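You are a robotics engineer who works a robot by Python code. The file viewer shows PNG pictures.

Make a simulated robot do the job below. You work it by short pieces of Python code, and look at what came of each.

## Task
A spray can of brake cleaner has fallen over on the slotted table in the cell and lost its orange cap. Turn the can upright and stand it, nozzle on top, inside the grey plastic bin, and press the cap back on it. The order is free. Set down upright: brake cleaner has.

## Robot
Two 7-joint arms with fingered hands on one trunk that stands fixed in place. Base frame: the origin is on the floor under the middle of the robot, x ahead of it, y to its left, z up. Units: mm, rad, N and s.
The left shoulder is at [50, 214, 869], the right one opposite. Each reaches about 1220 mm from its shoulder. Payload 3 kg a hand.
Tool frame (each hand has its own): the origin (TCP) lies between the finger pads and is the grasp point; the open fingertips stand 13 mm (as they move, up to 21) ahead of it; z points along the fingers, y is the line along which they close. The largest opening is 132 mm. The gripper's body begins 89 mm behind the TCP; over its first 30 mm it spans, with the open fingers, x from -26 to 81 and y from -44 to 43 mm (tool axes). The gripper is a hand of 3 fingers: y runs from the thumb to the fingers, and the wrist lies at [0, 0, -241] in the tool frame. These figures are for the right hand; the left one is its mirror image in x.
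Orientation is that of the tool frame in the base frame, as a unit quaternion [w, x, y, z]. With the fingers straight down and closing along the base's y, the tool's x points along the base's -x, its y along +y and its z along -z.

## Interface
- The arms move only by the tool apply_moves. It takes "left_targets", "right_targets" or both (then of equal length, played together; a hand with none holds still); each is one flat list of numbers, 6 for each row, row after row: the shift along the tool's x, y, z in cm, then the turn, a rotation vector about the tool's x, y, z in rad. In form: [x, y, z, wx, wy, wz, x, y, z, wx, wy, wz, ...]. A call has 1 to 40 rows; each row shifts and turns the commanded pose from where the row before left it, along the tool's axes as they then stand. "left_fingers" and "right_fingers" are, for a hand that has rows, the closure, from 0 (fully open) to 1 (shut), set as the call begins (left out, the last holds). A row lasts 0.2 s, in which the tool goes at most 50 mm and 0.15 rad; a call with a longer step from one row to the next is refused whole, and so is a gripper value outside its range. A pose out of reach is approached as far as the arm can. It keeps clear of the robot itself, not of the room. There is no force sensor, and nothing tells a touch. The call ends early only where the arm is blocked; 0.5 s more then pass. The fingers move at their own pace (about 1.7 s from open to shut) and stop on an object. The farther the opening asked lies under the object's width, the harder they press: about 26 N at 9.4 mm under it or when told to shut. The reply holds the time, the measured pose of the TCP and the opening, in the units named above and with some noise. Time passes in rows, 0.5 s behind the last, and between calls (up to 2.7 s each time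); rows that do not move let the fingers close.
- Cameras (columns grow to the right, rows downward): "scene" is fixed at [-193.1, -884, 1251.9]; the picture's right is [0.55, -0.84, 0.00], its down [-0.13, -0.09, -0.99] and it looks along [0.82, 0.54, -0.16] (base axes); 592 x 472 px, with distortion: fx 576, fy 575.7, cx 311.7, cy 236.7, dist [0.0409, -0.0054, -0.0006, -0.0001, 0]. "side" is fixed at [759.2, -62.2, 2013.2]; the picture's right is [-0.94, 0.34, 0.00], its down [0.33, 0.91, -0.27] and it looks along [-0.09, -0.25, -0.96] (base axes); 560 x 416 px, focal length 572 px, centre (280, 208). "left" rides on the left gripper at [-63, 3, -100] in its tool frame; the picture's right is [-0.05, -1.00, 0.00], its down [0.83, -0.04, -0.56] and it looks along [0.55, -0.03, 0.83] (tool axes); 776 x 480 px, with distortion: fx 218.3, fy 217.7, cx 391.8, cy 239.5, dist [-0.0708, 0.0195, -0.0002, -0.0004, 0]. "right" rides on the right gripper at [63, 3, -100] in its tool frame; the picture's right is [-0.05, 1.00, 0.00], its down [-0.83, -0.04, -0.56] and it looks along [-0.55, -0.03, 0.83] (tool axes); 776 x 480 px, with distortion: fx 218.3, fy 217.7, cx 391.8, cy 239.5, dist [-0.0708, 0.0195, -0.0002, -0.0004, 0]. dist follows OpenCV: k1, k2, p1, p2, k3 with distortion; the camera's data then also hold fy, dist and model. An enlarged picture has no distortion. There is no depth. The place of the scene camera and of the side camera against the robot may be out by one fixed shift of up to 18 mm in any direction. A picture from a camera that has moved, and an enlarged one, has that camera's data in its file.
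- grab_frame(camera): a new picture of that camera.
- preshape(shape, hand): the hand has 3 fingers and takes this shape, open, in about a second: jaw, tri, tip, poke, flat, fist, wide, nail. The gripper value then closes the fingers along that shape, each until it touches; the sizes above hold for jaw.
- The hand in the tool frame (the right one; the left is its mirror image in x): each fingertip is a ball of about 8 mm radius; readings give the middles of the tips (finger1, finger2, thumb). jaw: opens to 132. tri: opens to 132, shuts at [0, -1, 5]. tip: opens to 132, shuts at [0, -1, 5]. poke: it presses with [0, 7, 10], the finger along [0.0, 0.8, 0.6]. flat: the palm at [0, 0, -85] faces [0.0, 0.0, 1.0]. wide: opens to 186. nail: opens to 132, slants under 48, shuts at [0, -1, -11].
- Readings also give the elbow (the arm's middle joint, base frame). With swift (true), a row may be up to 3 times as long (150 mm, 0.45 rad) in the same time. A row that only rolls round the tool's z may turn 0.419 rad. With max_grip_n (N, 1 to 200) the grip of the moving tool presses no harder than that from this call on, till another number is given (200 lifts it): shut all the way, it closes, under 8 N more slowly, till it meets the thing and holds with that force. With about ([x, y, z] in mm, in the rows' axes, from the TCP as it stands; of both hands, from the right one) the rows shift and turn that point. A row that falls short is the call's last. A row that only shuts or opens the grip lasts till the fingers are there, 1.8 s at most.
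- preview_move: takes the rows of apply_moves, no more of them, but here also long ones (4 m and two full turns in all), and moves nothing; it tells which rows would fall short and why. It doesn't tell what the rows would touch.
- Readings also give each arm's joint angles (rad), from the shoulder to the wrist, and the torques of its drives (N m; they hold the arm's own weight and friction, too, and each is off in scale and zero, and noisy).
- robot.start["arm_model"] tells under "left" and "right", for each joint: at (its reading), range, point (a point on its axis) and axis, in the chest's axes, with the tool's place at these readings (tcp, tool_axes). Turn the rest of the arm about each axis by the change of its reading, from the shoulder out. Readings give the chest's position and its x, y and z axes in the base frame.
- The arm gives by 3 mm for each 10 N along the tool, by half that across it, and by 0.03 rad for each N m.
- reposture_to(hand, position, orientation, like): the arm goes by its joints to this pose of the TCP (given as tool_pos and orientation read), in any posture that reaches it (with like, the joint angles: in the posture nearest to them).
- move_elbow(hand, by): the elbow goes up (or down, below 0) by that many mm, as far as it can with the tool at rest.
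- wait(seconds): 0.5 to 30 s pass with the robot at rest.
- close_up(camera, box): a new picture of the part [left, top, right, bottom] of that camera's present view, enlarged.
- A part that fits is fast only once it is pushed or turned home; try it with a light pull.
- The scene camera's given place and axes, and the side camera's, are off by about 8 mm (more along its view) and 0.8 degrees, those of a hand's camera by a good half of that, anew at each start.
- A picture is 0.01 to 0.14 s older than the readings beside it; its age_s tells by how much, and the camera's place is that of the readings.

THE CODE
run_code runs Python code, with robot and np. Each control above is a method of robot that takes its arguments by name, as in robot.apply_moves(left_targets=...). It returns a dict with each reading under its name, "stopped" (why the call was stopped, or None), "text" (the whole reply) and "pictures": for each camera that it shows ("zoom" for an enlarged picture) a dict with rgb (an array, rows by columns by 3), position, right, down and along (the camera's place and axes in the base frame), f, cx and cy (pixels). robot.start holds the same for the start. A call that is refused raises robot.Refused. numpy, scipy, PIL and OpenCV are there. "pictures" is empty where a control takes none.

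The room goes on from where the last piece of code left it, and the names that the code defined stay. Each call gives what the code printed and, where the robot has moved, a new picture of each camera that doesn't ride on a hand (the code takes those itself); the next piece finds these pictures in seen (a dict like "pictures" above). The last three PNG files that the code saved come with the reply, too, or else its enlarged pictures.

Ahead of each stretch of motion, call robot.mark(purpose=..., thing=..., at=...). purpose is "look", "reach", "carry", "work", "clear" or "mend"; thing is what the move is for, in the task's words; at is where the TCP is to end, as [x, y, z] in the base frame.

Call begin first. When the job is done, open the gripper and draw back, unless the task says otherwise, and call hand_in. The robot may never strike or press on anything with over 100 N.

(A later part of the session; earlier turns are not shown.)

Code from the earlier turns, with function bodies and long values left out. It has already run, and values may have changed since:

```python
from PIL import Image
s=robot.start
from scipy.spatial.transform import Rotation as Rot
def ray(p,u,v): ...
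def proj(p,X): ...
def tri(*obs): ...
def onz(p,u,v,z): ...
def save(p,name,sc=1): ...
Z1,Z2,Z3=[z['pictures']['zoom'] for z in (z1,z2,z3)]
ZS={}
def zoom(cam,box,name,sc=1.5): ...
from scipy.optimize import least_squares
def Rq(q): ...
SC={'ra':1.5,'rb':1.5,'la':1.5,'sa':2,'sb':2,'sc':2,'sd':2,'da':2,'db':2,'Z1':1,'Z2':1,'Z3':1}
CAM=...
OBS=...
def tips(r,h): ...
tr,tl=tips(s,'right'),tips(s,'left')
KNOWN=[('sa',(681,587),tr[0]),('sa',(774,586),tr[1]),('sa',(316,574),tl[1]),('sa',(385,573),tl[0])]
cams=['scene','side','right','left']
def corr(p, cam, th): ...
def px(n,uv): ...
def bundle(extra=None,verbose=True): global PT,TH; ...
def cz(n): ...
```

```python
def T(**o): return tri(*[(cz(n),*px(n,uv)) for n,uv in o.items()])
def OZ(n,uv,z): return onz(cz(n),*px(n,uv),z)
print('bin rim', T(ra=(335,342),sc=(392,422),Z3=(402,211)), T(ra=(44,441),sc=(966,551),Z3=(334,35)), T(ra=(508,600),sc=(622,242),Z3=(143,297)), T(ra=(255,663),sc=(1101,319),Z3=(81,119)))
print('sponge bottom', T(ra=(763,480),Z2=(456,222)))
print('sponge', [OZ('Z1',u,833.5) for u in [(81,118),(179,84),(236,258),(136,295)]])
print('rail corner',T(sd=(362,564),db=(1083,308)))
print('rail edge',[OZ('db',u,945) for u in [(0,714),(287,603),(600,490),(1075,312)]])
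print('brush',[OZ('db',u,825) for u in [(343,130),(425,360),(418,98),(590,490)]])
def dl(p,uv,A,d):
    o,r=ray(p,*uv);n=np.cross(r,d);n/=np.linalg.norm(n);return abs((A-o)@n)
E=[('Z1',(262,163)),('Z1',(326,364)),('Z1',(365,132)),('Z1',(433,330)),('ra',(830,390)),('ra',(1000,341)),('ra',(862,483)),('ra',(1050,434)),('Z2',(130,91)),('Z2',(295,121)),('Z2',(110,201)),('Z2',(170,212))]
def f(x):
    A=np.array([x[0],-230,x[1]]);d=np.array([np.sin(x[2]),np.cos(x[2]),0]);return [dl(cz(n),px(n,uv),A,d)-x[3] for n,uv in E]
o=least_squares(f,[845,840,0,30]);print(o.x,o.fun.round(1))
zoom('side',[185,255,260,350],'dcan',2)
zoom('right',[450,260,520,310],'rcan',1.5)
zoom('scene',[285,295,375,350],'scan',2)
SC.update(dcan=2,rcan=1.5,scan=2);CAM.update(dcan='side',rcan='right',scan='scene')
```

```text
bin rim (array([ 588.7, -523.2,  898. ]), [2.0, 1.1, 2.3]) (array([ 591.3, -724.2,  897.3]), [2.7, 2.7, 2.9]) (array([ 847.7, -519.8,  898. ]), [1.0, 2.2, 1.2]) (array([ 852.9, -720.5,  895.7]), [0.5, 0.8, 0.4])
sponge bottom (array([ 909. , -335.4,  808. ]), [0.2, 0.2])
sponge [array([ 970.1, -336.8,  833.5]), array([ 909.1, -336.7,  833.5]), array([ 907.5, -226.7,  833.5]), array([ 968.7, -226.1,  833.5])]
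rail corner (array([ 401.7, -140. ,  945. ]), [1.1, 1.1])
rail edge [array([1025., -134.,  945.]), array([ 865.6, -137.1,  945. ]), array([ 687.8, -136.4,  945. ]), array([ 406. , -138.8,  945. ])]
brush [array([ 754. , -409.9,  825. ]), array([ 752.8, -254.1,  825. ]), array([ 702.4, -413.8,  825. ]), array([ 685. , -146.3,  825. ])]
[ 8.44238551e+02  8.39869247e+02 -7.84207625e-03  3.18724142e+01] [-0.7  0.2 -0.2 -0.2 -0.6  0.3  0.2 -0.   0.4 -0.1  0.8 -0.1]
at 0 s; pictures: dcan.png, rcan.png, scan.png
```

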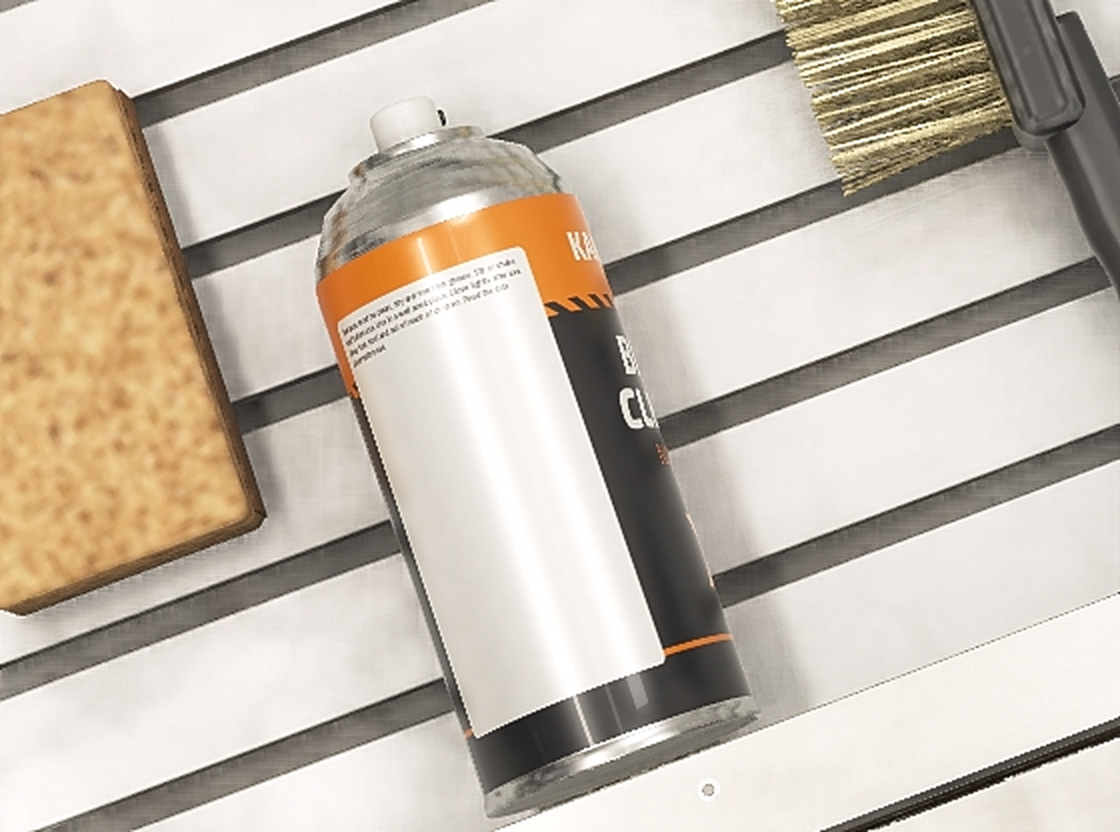

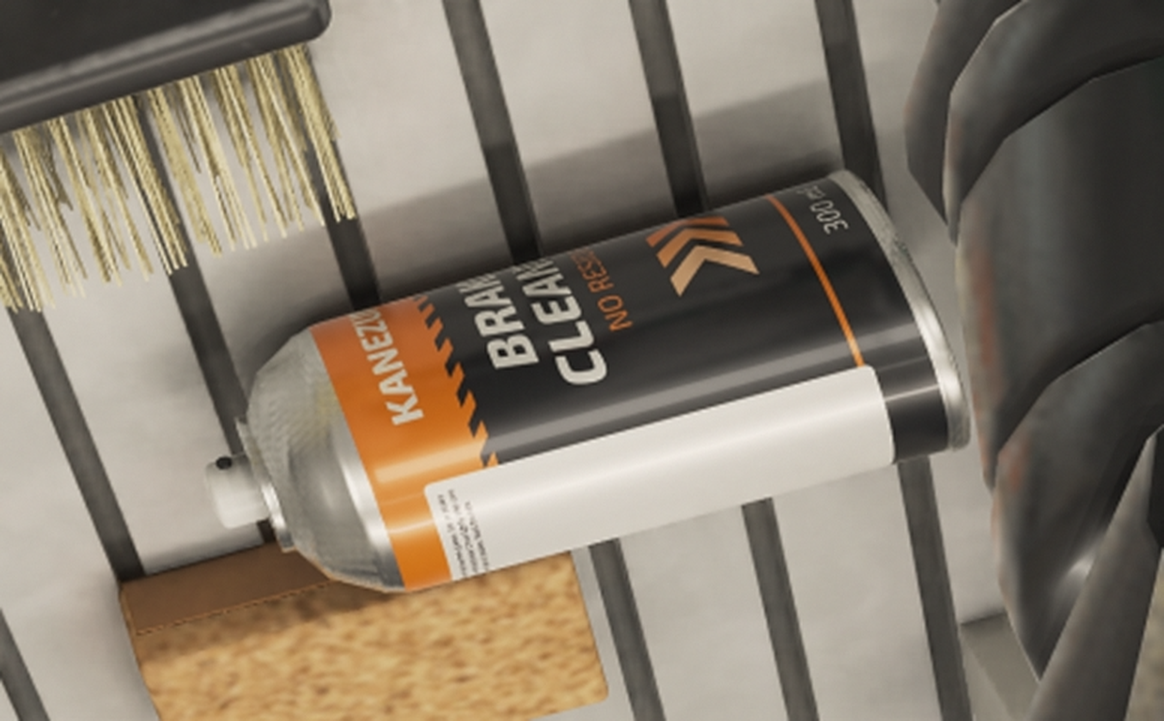

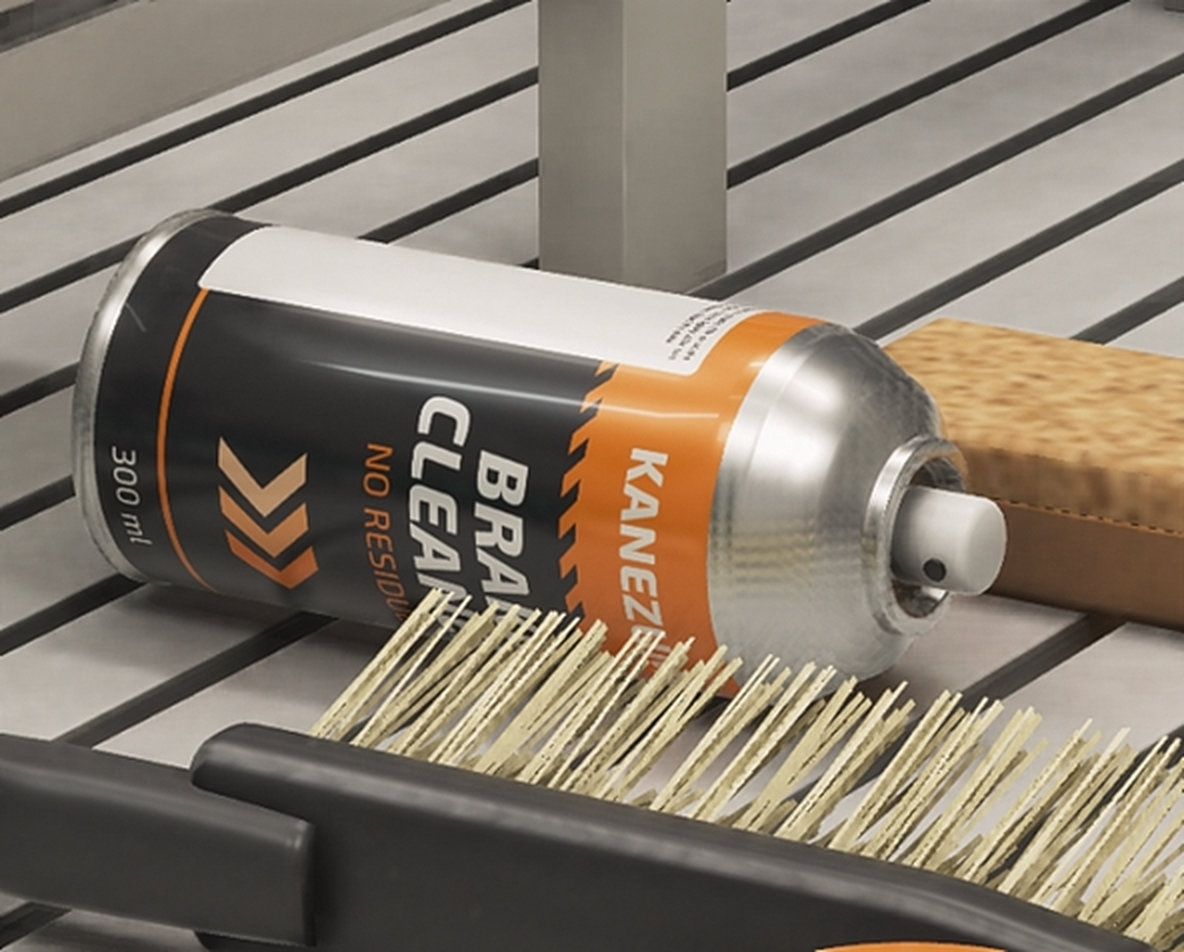

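```python
E=[('dcan',(318,285)),('dcan',(481,790)),('dcan',(578,200)),('dcan',(749,690)),('rcan',(315,324)),('rcan',(820,176)),('rcan',(405,591)),('rcan',(940,453)),('scan',(250,219)),('scan',(805,316)),('scan',(150,584)),('scan',(370,628))]
o=least_squares(f,[845,840,0,30]);print(o.x,o.fun.round(1))
cx,czz,ang,rad=o.x
A=np.array([cx,-230,czz]);d=np.array([np.sin(ang),np.cos(ang),0])
def oncyl(n,uv,r):
    o,v=ray(cz(n),*px(n,uv));w=o-A
    vp=v-(v@d)*d;wp=w-(w@d)*d
    a,b,c=vp@vp,2*vp@wp,wp@wp-r*r
    t=(-b-np.sqrt(b*b-4*a*c))/(2*a);return (o+t*v).round(1)
print('bottom',oncyl('dcan',(620,762),rad),oncyl('rcan',(945,300),rad),oncyl('scan',(78,400),rad))
print('label bottom',oncyl('dcan',(620,735),rad),oncyl('rcan',(912,300),rad),oncyl('scan',(99,400),rad))
print('label top',oncyl('dcan',(440,223),rad),oncyl('rcan',(355,450),rad),oncyl('scan',(713,480),rad))
print('shoulder',oncyl('scan',(742,480),rad),oncyl('rcan',(335,455),rad))
print('nozzle',T(scan=(984,546),rcan=(213,497),dcan=(400,108)))
print('collar',T(scan=(928,534),rcan=(255,484)))
zoom('side',[255,160,315,220],'dcap',2)
zoom('right',[385,235,435,280],'rcap',1.5)
zoom('scene',[325,345,390,400],'scap',2)
SC.update(dcap=2,rcap=1.5,scap=2);CAM.update(dcap='side',rcap='right',scap='scene')
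```

```text
[ 8.44249595e+02  8.39376240e+02 -1.24124317e-02  3.23830606e+01] [-1.1 -0.1 -0.4 -0.3 -0.9  0.3  0.2  0.6  0.2  0.2  0.9  0.6]
bottom [ 841.8 -143.7  871.7] [ 818.9 -142.   860.8] [ 811.8 -145.2  847.2]
label bottom [ 839.9 -149.3  871.6] [ 817.8 -148.3  859.4] [ 812.  -149.5  847.8]
label top [ 842.7 -271.2  871.7] [ 819.1 -271.9  859.1] [ 815.6 -271.   853.5]
shoulder [ 816.1 -276.2  854.3] [ 819.1 -276.4  859. ]
nozzle (array([ 845.3, -305.6,  840.1]), [0.4, 0.2, 0.3])
collar (array([ 844.4, -295.2,  840.4]), [0.1, 0.1])
at 0 s; pictures: dcap.png, rcap.png, scap.png
```

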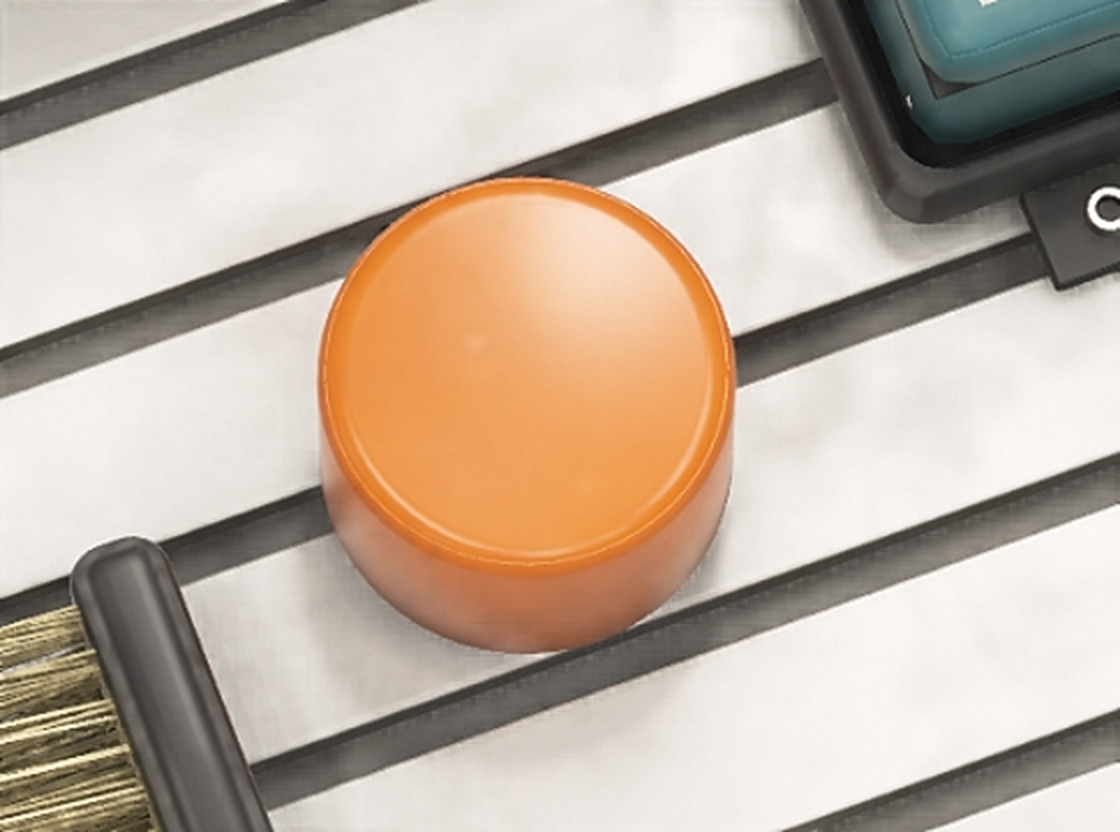

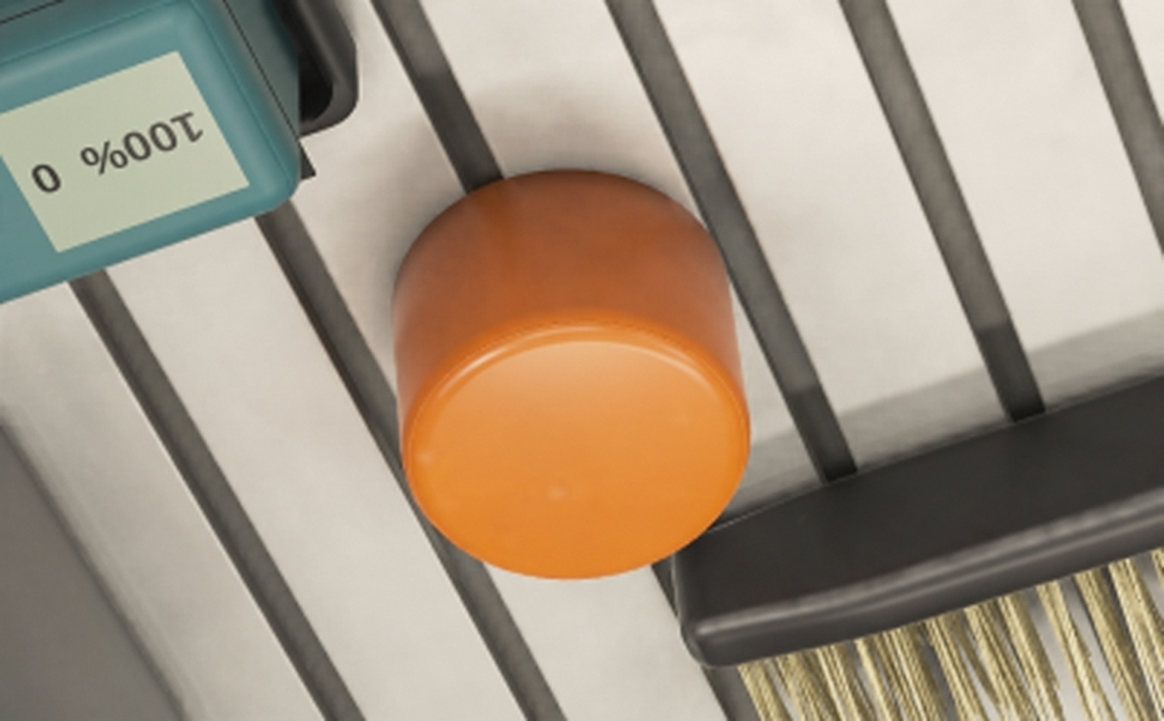

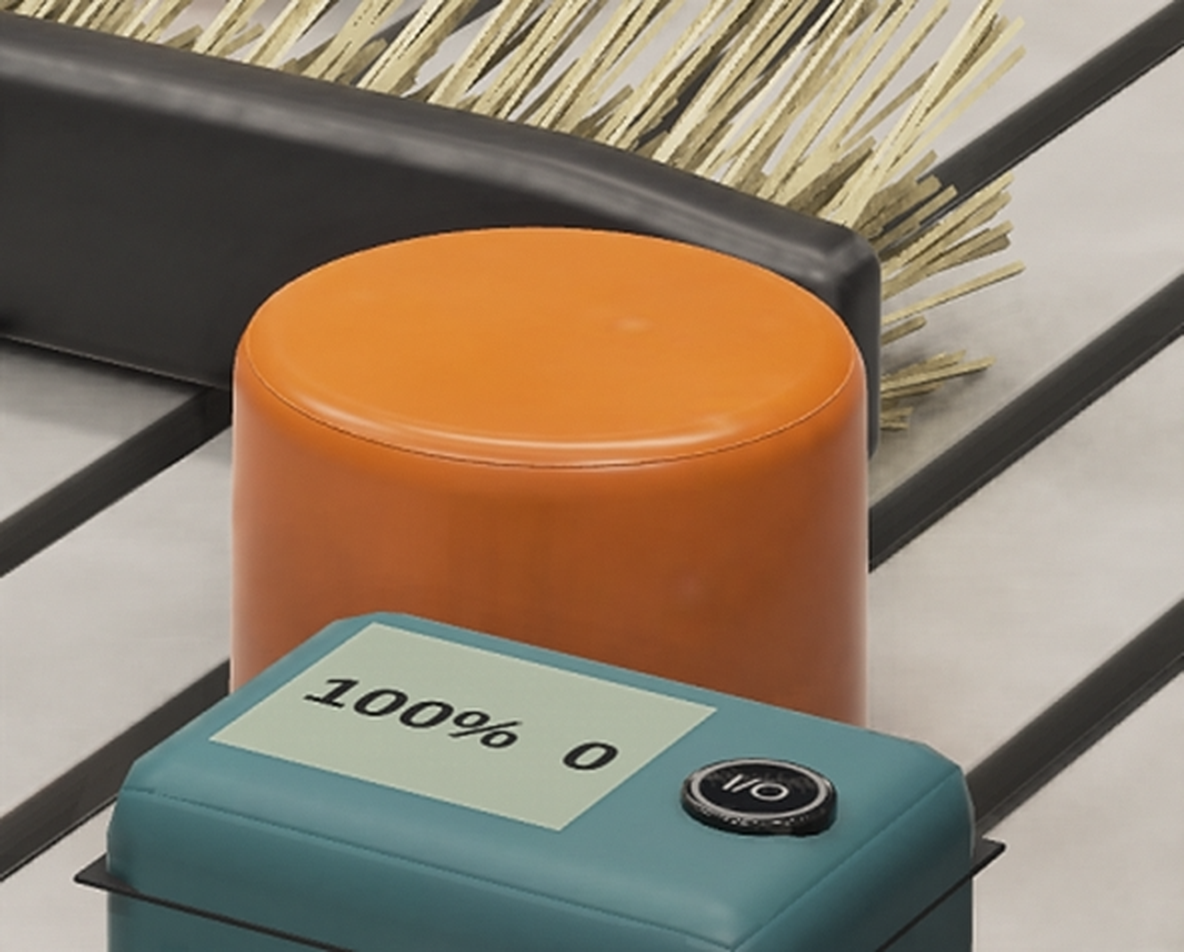

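```python
from scipy.spatial.transform import Slerp, RotationSpline
from scipy.interpolate import CubicSpline, PchipInterpolator
def vfit(E,x0):
    def f(x): return [dl(cz(n),px(n,uv),np.array([x[0],x[1],850]),np.array([0,0,1.]))-x[2] for n,uv in E]
    o=least_squares(f,x0);return o.x.round(1),o.fun.round(1)
print('cap',vfit([('scap',(233,400)),('scap',(231,680)),('scap',(867,400)),('scap',(867,700)),('dcap',(319,400)),('dcap',(735,400)),('rcap',(393,320)),('rcap',(402,440)),('rcap',(747,410)),('rcap',(733,290))],[635,-412,32]))
print('cap top',T(scap=(549,332),rcap=(577,458),dcap=(527,372)),'dot',T(scap=(630,324),rcap=(557,492),dcap=(475,345)))
def Rzy(z,y):
    z=np.array(z,float);z/=np.linalg.norm(z);y=np.array(y,float);y-=z*(y@z);y/=np.linalg.norm(y);return np.stack([np.cross(y,z),y,z],1)
def rows_of(p0,R0,poses):
    out=[];p,R=np.array(p0,float),R0
    for q,Q in poses:
        out+=list(R.T@(np.array(q)-p)/10)+list(Rot.from_matrix(R.T@Q).as_rotvec());p,R=np.array(q,float),Q
    return [float(v) for v in out]
def path(wps,vmax=42,wmax=0.13,ramp=2.5):
    P=np.array([w[0] for w in wps],float);Rs=Rot.from_matrix([w[1] for w in wps])
    seg=[max(np.linalg.norm(P[i+1]-P[i])/vmax,(Rs[i].inv()*Rs[i+1]).magnitude()/wmax,1e-3) for i in range(len(P)-1)]
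    t=np.r_[0,np.cumsum(seg)]
    ps=PchipInterpolator(t,P)
    rv=np.array([(Rs[0].inv()*r).as_rotvec() for r in Rs]);rs=PchipInterpolator(t,rv)
    u=np.linspace(0,t[-1],1500);PP=ps(u);RR=Rs[0]*Rot.from_rotvec(rs(u))
    c=np.r_[0,np.cumsum(np.maximum(np.linalg.norm(np.diff(PP,axis=0),axis=1)/vmax,(RR[:-1].inv()*RR[1:]).magnitude()/wmax)+1e-9)]
    n=int(np.ceil(c[-1]+ramp));k=np.arange(n)+0.5
    v=np.minimum(1,np.minimum(k,n-k)/ramp) if ramp>0 else np.ones(n)
    cs=np.cumsum(v)/v.sum()*c[-1];uu=np.interp(cs,c,u)
    return [(ps(x),(Rs[0]*Rot.from_rotvec(rs(x))).as_matrix()) for x in uu]
CMD=[np.array(s['right_tool_pos'],float),Rq(s['right_orientation'])]
th=np.radians(45)
dcan=np.array([np.sin(-0.012),np.cos(-0.012),0]) # nozzle -> base
ycl=np.array([dcan[1],-dcan[0],0])
Rg=Rzy(dcan*np.sin(th)+np.array([0,0,-np.cos(th)]),ycl)
G=np.array([844.3,-228,840.])
PRE=G+np.array([0,-62,88])
Rp=Rzy([np.cos(th),0,-np.sin(th)],[0,1,0])
Rv=Rzy([0,0,-1],[0,1,0])
app=path([tuple(CMD),(np.array([700,-320,1090]),Slerp([0,1],Rot.from_matrix([CMD[1],Rg]))(0.75).as_matrix()),(PRE,Rg)])
print(len(app))
r=robot.preview_move(right_targets=rows_of(*CMD,app));print(r['text'])
for psi in (0,-0.4,-0.8):
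    Rp_=Rot.from_rotvec([0,0,psi]).as_matrix()@Rp
    seq=[(PRE,Rg),(G,Rg),(G+[0,-40,70],Rg),((760,-500,1040),Rp_),((750,-615,1030),Rp_),((750,-615,897),Rp_),((660,-600,1020),Rp_),((635,-412,950),Rv),((635,-412,835),Rv),((635,-412,1050),Rv),((750,-615,1050),Rv),((750,-615,960),Rv)]
    r=robot.preview_move(right_targets=rows_of(*CMD,seq));print(psi,r['text'])
```

```text
cap (array([ 635.7, -411.8,   32.3]), array([-0.3,  0.1,  0.1,  0.3, -0.4,  0. ,  0.2, -0.4, -0.5,  0.8]))
cap top (array([ 635.9, -411.7,  852.9]), [0.3, 0.6, 0.5]) dot (array([ 641.9, -418. ,  853.2]), [0.4, 0.5, 0.2])
19
right hand would fall short: row 6, 7, 8, 9, 10, 11, 12 (row 6: joint 6 at its end (1 is at the shoulder); short by 19.0 mm and 0.052 rad; no clear posture reaches the last pose from here; it does with the tool turned by [0.0, -0.192, -0.192] rad about the base axes)
right fingertips at the last pose, as now bent (base frame): [[918.0, -276.0, 932.0], [919.0, -293.0, 915.0], [769.0, -287.0, 924.0]]
0 right hand would fall short: row 1, 2, 3, 4, 11, 12 (row 1: joint 6 at its end (1 is at the shoulder); short by 111.0 mm and 0.262 rad; no clear posture reaches the last pose from here; it does with the tool turned by [-0.262, 0.0, 0.0] rad about the base axes)
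right fingertips at the last pose, as now bent (base frame): [[738.0, -540.0, 954.0], [762.0, -540.0, 954.0], [750.0, -689.0, 955.0]]
-0.4 right hand would fall short: row 1, 2, 3, 4, 11, 12 (row 1: joint 6 at its end (1 is at the shoulder); short by 111.0 mm and 0.262 rad; no clear posture reaches the last pose from here; it does with the tool turned by [-0.262, 0.0, 0.0] rad about the base axes)
right fingertips at the last pose, as now bent (base frame): [[738.0, -540.0, 954.0], [762.0, -540.0, 954.0], [750.0, -689.0, 955.0]]
-0.8 right hand would fall short: row 1, 2, 3, 4, 11, 12 (row 1: joint 6 at its end (1 is at the shoulder); short by 111.0 mm and 0.262 rad; no clear posture reaches the last pose from here; it does with the tool turned by [-0.262, 0.0, 0.0] rad about the base axes)
right fingertips at the last pose, as now bent (base frame): [[738.0, -540.0, 954.0], [762.0, -540.0, 954.0], [750.0, -689.0, 955.0]]
at 0 s; pictures: scene, side
```

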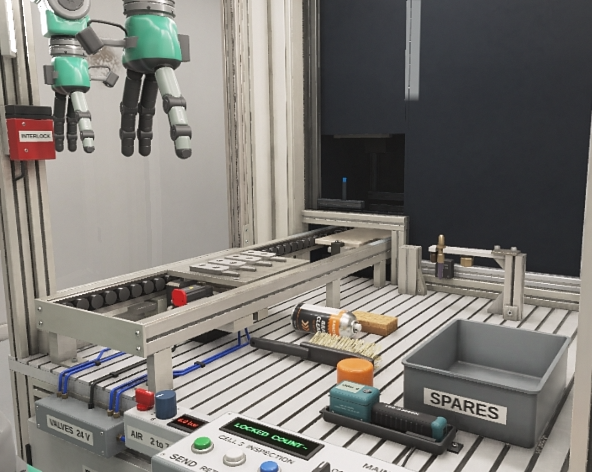

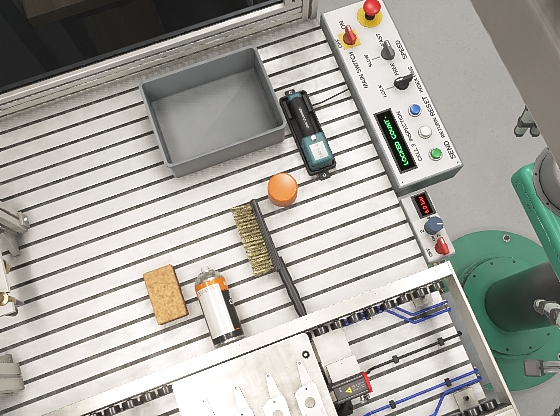

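```python
chest=np.array(s['chest position'])
def fk(q,h='right',all=False):
    m=s['arm_model'][h];R=np.eye(3);t=np.zeros(3);pts=[]
    for i in range(7):
        a=np.array(m['axis'][i]);p=np.array(m['point'][i]);pts.append(R@p+t+chest)
        Ri=Rot.from_rotvec(a*(q[i]-m['at'][i])).as_matrix()
        t=t+R@(p-Ri@p);R=R@Ri
    P=R@np.array(m['tcp'])+t+chest;Q=R@np.array(m['tool_axes']).T
    return (P,Q,np.array(pts)) if all else (P,Q)
def ik(P,Q,q0=None,h='right'):
    m=s['arm_model'][h];rg=np.array(m['range']);q0=np.array(m['at'] if q0 is None else q0)
    q0=np.clip(q0,rg[:,0]+1e-3,rg[:,1]-1e-3)
    def f(q):
        p,R=fk(q,h);return np.r_[p-P,300*Rot.from_matrix(R.T@Q).as_rotvec(),1.0*(q-q0)]
    o=least_squares(f,q0,bounds=(rg[:,0],rg[:,1]));return o.x,np.linalg.norm(o.fun[:6])
def Rgrasp(thd,phd):
    th=np.radians(thd);R=Rzy(dcan*np.sin(th)+np.array([0,0,-np.cos(th)]),ycl)
    return Rot.from_rotvec(-dcan*np.radians(phd)).as_matrix()@R
for thd in (25,35,45):
    for ph in (15,20,25,30,35,40):
        q,e=ik(G,Rgrasp(thd,ph));print(thd,ph,q.round(2),round(e,1),fk(q,all=True)[2][[3,5]].round(0).tolist())
for xy in [(645,-575),(660,-590),(680,-600),(720,-620)]:
    for z in (960,1020):
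        for lean in (0,10,20,30):
            h=np.array([xy[0]-50,xy[1]+214,0.]);h/=np.linalg.norm(h);l=np.radians(lean)
            q,e=ik(np.array([*xy,z]),Rzy(h*np.sin(l)+[0,0,-np.cos(l)],[-h[1],h[0],0]));print(xy,z,lean,q.round(2),round(e,1))
```

```text
25 15 [ 0.12  0.43  0.07 -0.02  0.43  0.54 -0.2 ] 86.0 [[431.0, -294.0, 1069.0], [683.0, -307.0, 1050.0]]
25 20 [ 0.12  0.43  0.07 -0.02  0.45  0.52 -0.24] 72.9 [[430.0, -296.0, 1065.0], [682.0, -309.0, 1044.0]]
25 25 [ 0.13  0.43  0.07 -0.02  0.48  0.5  -0.29] 60.3 [[429.0, -299.0, 1061.0], [680.0, -311.0, 1036.0]]
25 30 [ 0.13  0.44  0.08 -0.01  0.51  0.48 -0.35] 48.5 [[427.0, -303.0, 1055.0], [679.0, -314.0, 1028.0]]
25 35 [ 0.14  0.44  0.08 -0.01  0.55  0.46 -0.41] 37.4 [[425.0, -306.0, 1049.0], [676.0, -317.0, 1019.0]]
25 40 [ 0.15  0.45  0.08 -0.01  0.6   0.43 -0.48] 27.3 [[423.0, -311.0, 1041.0], [674.0, -321.0, 1008.0]]
35 15 [ 0.16  0.43  0.09 -0.01  0.59  0.54 -0.26] 98.0 [[424.0, -318.0, 1060.0], [675.0, -333.0, 1036.0]]
35 20 [ 0.16  0.44  0.09 -0.01  0.62  0.52 -0.32] 86.6 [[422.0, -320.0, 1056.0], [674.0, -336.0, 1030.0]]
35 25 [ 0.17  0.44  0.1  -0.01  0.65  0.5  -0.38] 75.7 [[421.0, -323.0, 1052.0], [672.0, -338.0, 1023.0]]
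35 30 [ 0.17  0.45  0.1  -0.    0.68  0.49 -0.45] 65.5 [[419.0, -326.0, 1046.0], [670.0, -340.0, 1015.0]]
35 35 [ 0.18  0.45  0.1  -0.    0.72  0.47 -0.53] 56.1 [[417.0, -330.0, 1040.0], [667.0, -343.0, 1006.0]]
35 40 [ 0.19  0.46  0.1   0.    0.77  0.45 -0.61] 47.7 [[415.0, -334.0, 1033.0], [664.0, -346.0, 996.0]]
45 15 [ 0.19  0.44  0.11  0.    0.75  0.54 -0.32] 112.6 [[415.0, -338.0, 1049.0], [666.0, -356.0, 1018.0]]
45 20 [ 0.2   0.45  0.11  0.    0.77  0.53 -0.39] 103.0 [[414.0, -340.0, 1045.0], [664.0, -358.0, 1013.0]]
45 25 [ 0.2   0.45  0.11  0.01  0.8   0.51 -0.47] 94.0 [[413.0, -343.0, 1041.0], [663.0, -360.0, 1006.0]]
45 30 [ 0.21  0.45  0.11  0.01  0.83  0.5  -0.54] 85.6 [[411.0, -345.0, 1036.0], [660.0, -362.0, 999.0]]
45 35 [ 0.21  0.46  0.12  0.01  0.87  0.48 -0.63] 78.0 [[409.0, -348.0, 1031.0], [658.0, -364.0, 991.0]]
45 40 [ 0.22  0.46  0.12  0.02  0.92  0.47 -0.72] 71.1 [[406.0, -351.0, 1025.0], [655.0, -366.0, 983.0]]
(645, -575) 960 0 [ 0.53  0.35  0.01 -0.01 -0.01  0.68 -1.57] 46.1
(645, -575) 960 10 [ 0.53  0.35  0.01 -0.03 -0.01  0.66 -1.57] 12.8
(645, -575) 960 20 [ 0.45  0.29  0.07  0.11 -0.08  0.49 -1.59] 0.0
(645, -575) 960 30 [ 0.46  0.25  0.06  0.2  -0.09  0.35 -1.57] 0.0
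(645, -575) 1020 0 [ 0.53  0.31  0.01  0.01 -0.01  0.68 -1.57] 56.0
(645, -575) 1020 10 [ 0.53  0.32  0.01 -0.02 -0.01  0.68 -1.57] 21.3
(645, -575) 1020 20 [ 0.45  0.27  0.06  0.08 -0.08  0.55 -1.6 ] 0.0
(645, -575) 1020 30 [ 0.46  0.23  0.06  0.18 -0.09  0.4  -1.57] 0.0
(660, -590) 960 0 [ 0.54  0.35  0.01 -0.02 -0.01  0.68 -1.57] 61.6
(660, -590) 960 10 [ 0.54  0.36  0.01 -0.03 -0.01  0.65 -1.57] 28.8
(660, -590) 960 20 [ 0.46  0.33  0.06  0.03 -0.06  0.56 -1.6 ] 0.0
(660, -590) 960 30 [ 0.45  0.27  0.07  0.16 -0.09  0.39 -1.58] 0.0
(660, -590) 1020 0 [ 0.54  0.32  0.01 -0.   -0.01  0.68 -1.57] 70.7
(660, -590) 1020 10 [ 0.54  0.33  0.01 -0.03 -0.01  0.67 -1.57] 37.0
(660, -590) 1020 20 [ 0.54  0.33  0.01 -0.03 -0.01  0.64 -1.57] 4.2
(660, -590) 1020 30 [ 0.45  0.25  0.07  0.14 -0.09  0.44 -1.59] 0.0
(680, -600) 960 0 [ 0.54  0.36  0.01 -0.03 -0.01  0.67 -1.57] 78.8
(680, -600) 960 10 [ 0.54  0.36  0.01 -0.03 -0.01  0.64 -1.57] 46.0
(680, -600) 960 20 [ 0.54  0.36  0.01 -0.03 -0.01  0.6  -1.57] 13.6
(680, -600) 960 30 [ 0.44  0.3   0.07  0.1  -0.08  0.43 -1.6 ] 0.0
(680, -600) 1020 0 [ 0.54  0.32  0.01 -0.02 -0.01  0.68 -1.57] 87.0
(680, -600) 1020 10 [ 0.54  0.33  0.01 -0.03 -0.01  0.66 -1.57] 53.9
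(680, -600) 1020 20 [ 0.54  0.33  0.01 -0.03 -0.01  0.62 -1.57] 21.3
(680, -600) 1020 30 [ 0.45  0.28  0.06  0.07 -0.08  0.49 -1.6 ] 0.0
(720, -620) 960 0 [ 0.53  0.36  0.01 -0.03 -0.01  0.65 -1.57] 113.2
(720, -620) 960 10 [ 0.53  0.36  0.01 -0.03 -0.01  0.61 -1.57] 80.7
(720, -620) 960 20 [ 0.53  0.37  0.01 -0.03 -0.01  0.57 -1.57] 48.7
(720, -620) 960 30 [ 0.53  0.37  0.01 -0.03 -0.01  0.53 -1.57] 17.6
(720, -620) 1020 0 [ 0.53  0.33  0.01 -0.03 -0.01  0.67 -1.57] 120.7
(720, -620) 1020 10 [ 0.53  0.34  0.01 -0.03 -0.01  0.63 -1.57] 88.0
(720, -620) 1020 20 [ 0.53  0.34  0.01 -0.03 -0.01  0.59 -1.57] 55.7
(720, -620) 1020 30 [ 0.53  0.34  0.01 -0.03 -0.01  0.55 -1.57] 24.0
at 0 s; pictures: none, as the robot has not moved
```

```python
import re,time
def pv(seq,start=None):
    r=robot.preview_move(right_targets=rows_of(*(start or CMD),seq));return r
def short(seq):
    t=pv(seq)['text'].split('\n')[0]
    return t[:170]
MID=(np.array([600,-330,1000.]),Rgrasp(20,25))
t0=time.time()
r=pv([MID]);print(r.keys(),r['text'])
for thd in (20,30,40):
    for ph in (20,30,40,50):
        print(thd,ph,short([MID,(G,Rgrasp(thd,ph))]))
print(time.time()-t0)
```

```text
dict_keys(['stopped', 'text', 'every row is in reach', 'right fingertips at the last pose, as now bent (base frame)', 'pictures']) every row is in reach
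right fingertips at the last pose, as now bent (base frame): [[668.0, -315.0, 1029.0], [671.0, -338.0, 1022.0], [534.0, -329.0, 964.0]]
20 20 every row is in reach
20 30 every row is in reach
20 40 every row is in reach
20 50 every row is in reach
30 20 every row is in reach
30 30 every row is in reach
30 40 every row is in reach
30 50 every row is in reach
40 20 every row is in reach
40 30 every row is in reach
40 40 every row is in reach
40 50 every row is in reach
2.135262966156006
at 0 s; pictures: scene, side
```

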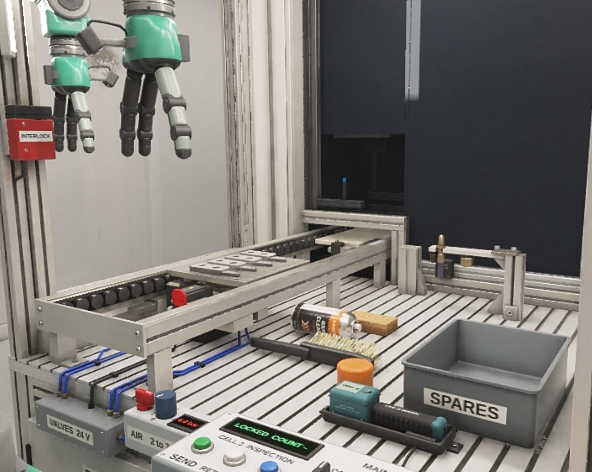

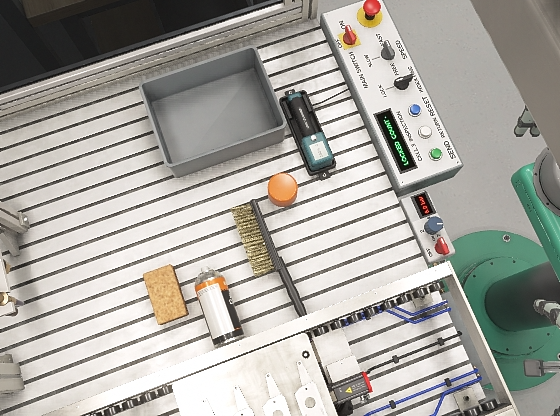

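```python
for thd in (35,45,50):
    for ph in (10,15,20,25,30):
        R_=Rgrasp(thd,ph)
        print(thd,ph,short([MID,(G-R_[:,2]*100,R_),(G,R_),(G+[-30,-40,100],R_)])[:110])
def Rlean(psi,lean):
    h=np.array([np.cos(np.radians(psi)),np.sin(np.radians(psi)),0]);l=np.radians(lean)
    return Rzy(h*np.sin(l)+[0,0,-np.cos(l)],[-h[1],h[0],0])
M2=(np.array([600,-450,1020.]),Rlean(-20,30))
for xy in [(660,-590),(680,-600),(700,-610),(720,-620)]:
    for lean in (0,10,20):
        print(xy,lean,short([M2,(np.array([*xy,1030]),Rlean(-30,lean)),(np.array([*xy,950]),Rlean(-30,lean))])[:130])
```

```text
35 10 every row is in reach
35 15 every row is in reach
35 20 every row is in reach
35 25 every row is in reach
35 30 every row is in reach
45 10 every row is in reach
45 15 every row is in reach
45 20 every row is in reach
45 25 every row is in reach
45 30 every row is in reach
50 10 right hand would fall short: row 2, 3 (row 2: joint 6 at its end (1 is at the shoulder); short by 12.0 mm and 
50 15 every row is in reach
50 20 every row is in reach
50 25 every row is in reach
50 30 every row is in reach
(660, -590) 0 every row is in reach
(660, -590) 10 every row is in reach
(660, -590) 20 every row is in reach
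(680, -600) 0 every row is in reach
(680, -600) 10 every row is in reach
(680, -600) 20 every row is in reach
(700, -610) 0 right hand would fall short: row 2, 3 (row 2: joint 6 at its end (1 is at the shoulder); short by 13.0 mm and 0.035 rad; another p
(700, -610) 10 every row is in reach
(700, -610) 20 every row is in reach
(720, -620) 0 right hand would fall short: row 2, 3 (row 2: joint 6 at its end (1 is at the shoulder); short by 25.0 mm and 0.07 rad; no clear p
(720, -620) 10 every row is in reach
(720, -620) 20 every row is in reach
at 0 s; pictures: scene, side
```

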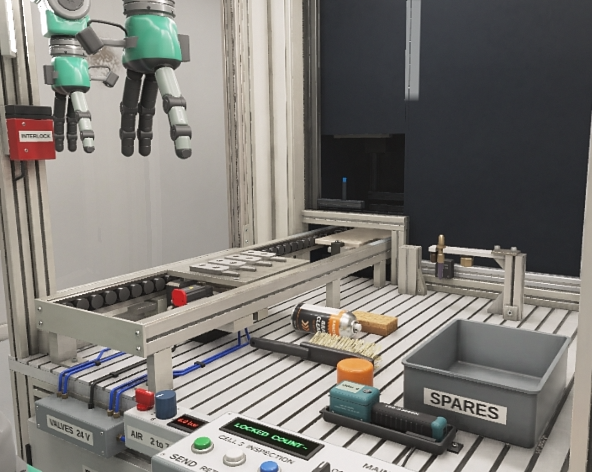

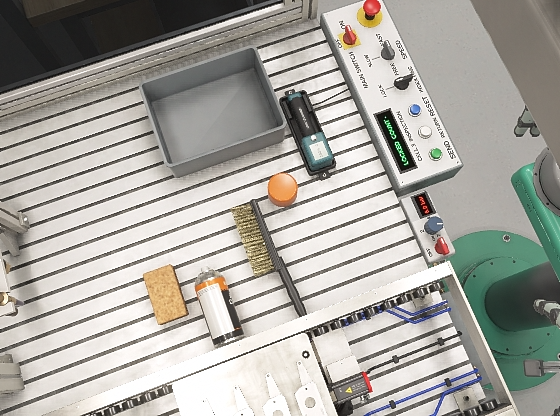

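```python
LAST=s
def go(poses,fingers=None,check=True,**kw):
    global CMD,LAST
    rows=rows_of(*CMD,poses)
    if check:
        t=robot.preview_move(right_targets=rows)['text']
        if not t.startswith('every row'): print('PREVIEW',t);return None
    if fingers is not None: kw['right_fingers']=fingers
    r=robot.apply_moves(right_targets=rows,**kw)
    CMD=[np.array(poses[-1][0],float),poses[-1][1]];LAST=r
    rep(r);return r
def rep(r):
    e=np.array(r['right_tool_pos'])-CMD[0];w=Rot.from_matrix(Rq(r['right_orientation'])@CMD[1].T).as_rotvec()
    print('t',r['time'],'stopped',r['stopped'],'pos',r['right_tool_pos'],'err',e.round(1),w.round(3),'open',r['right_opening'])
    print(' tips',r['right_fingertips'],'\n q',r['right_joint angles'],'\n tq',r['right_joint torques'],'elbow',r['right_elbow'])
Rg=Rgrasp(45,14)
G=np.array([844.4,-238,840.])
PRE=G-Rg[:,2]*105
Rm=Rot.from_rotvec([0,-0.12,0]).as_matrix()@Slerp([0,1],Rot.from_matrix([CMD[1],Rg]))(0.6).as_matrix()
app=path([tuple(CMD),(np.array([620,-345,1080]),Rm),(PRE,Rg)])
print(len(app),PRE)
robot.mark(purpose='reach',thing='spray can of brake cleaner',at=[float(v) for v in G.round()])
r=go(app,0.37)
if r:
    H1=robot.grab_frame(camera='right')['pictures']['right'];save(H1,'H1.png',1.5)
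```

```text
18 [ 827.33044204 -312.4564026   912.04078222]
t 4.1 stopped None pos [828.2, -312.9, 912.7] err [ 0.9 -0.4  0.7] [ 0.003 -0.002 -0.003] open 82.1
 tips [[12.2, 48.8, 6.3], [-12.0, 49.8, 7.2], [0.1, -50.8, 3.3]] 
 q [0.276, 0.473, 0.122, 0.009, 0.778, 0.621, -0.459] 
 tq [-0.22, -17.59, -0.14, 0.26, 1.83, -0.03, 0.05] elbow [541.5, -442.2, 1129.8]
at 4 s; pictures: scene, side, H1.png
```

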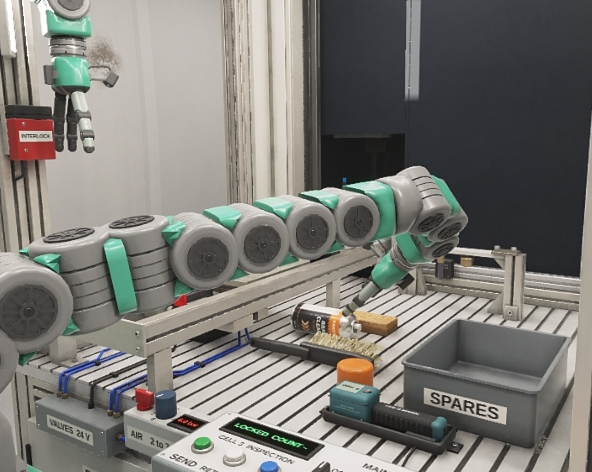

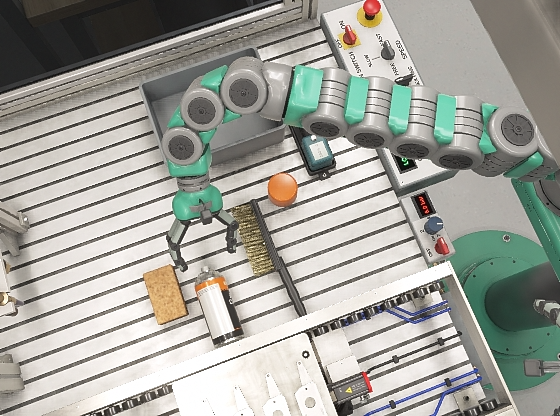

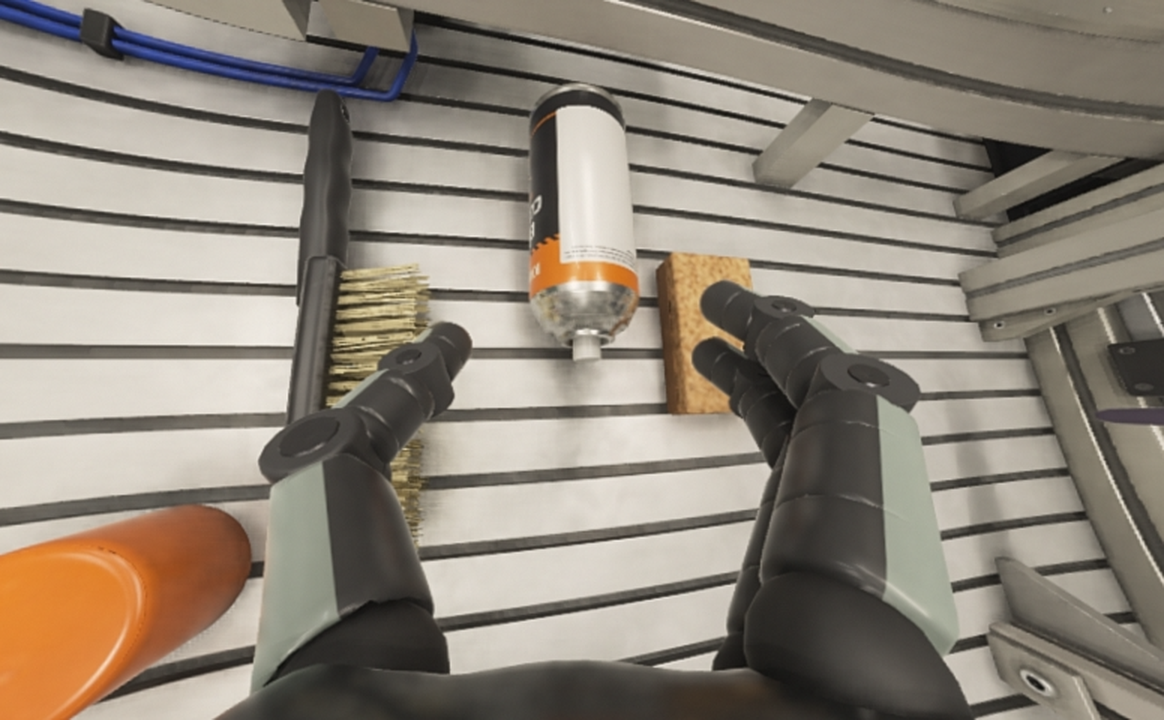

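```python
zoom('right',[300,40,520,290],'h1',1.5);SC['h1']=1.5;CAM['h1']='right'
zoom('side',[140,170,280,290],'d1',2);SC['d1']=2;CAM['d1']='side'
from PIL import ImageDraw
def overlay(n,pts,name=None,col=(255,0,0)):
    im=Image.fromarray(np.array(ZS[n]['rgb'],np.uint8));sc=SC[n];im=im.resize((int(im.width*sc),int(im.height*sc)),Image.LANCZOS);d=ImageDraw.Draw(im)
    for u,v in (proj(cz(n),pts)+0.5)*sc-0.5: d.ellipse([u-1.5,v-1.5,u+1.5,v+1.5],fill=col)
    im.save(name or n+'.png')
def circ(c,a,r,n=60):
    a=np.array(a,float);a/=np.linalg.norm(a);u=np.cross(a,[0.3,0.2,0.9]);u/=np.linalg.norm(u);v=np.cross(a,u);t=np.linspace(0,2*np.pi,n,endpoint=False)
    return np.array(c)+r*(np.outer(np.cos(t),u)+np.outer(np.sin(t),v))
def ax(y): return A+d*(y+230)
pts=np.vstack([circ(ax(-143),d,32.4),circ(ax(-271.3),d,32.4),circ(ax(-305.6),d,7,20),[[970.1,-336.8,833.5],[909.1,-336.7,833.5],[907.5,-226.7,833.5],[968.7,-226.1,833.5],[909,-336,808]],tips(LAST,'right')])
overlay('h1',pts);overlay('d1',pts)
```

```text
at 4 s; pictures: h1.png, d1.png
```

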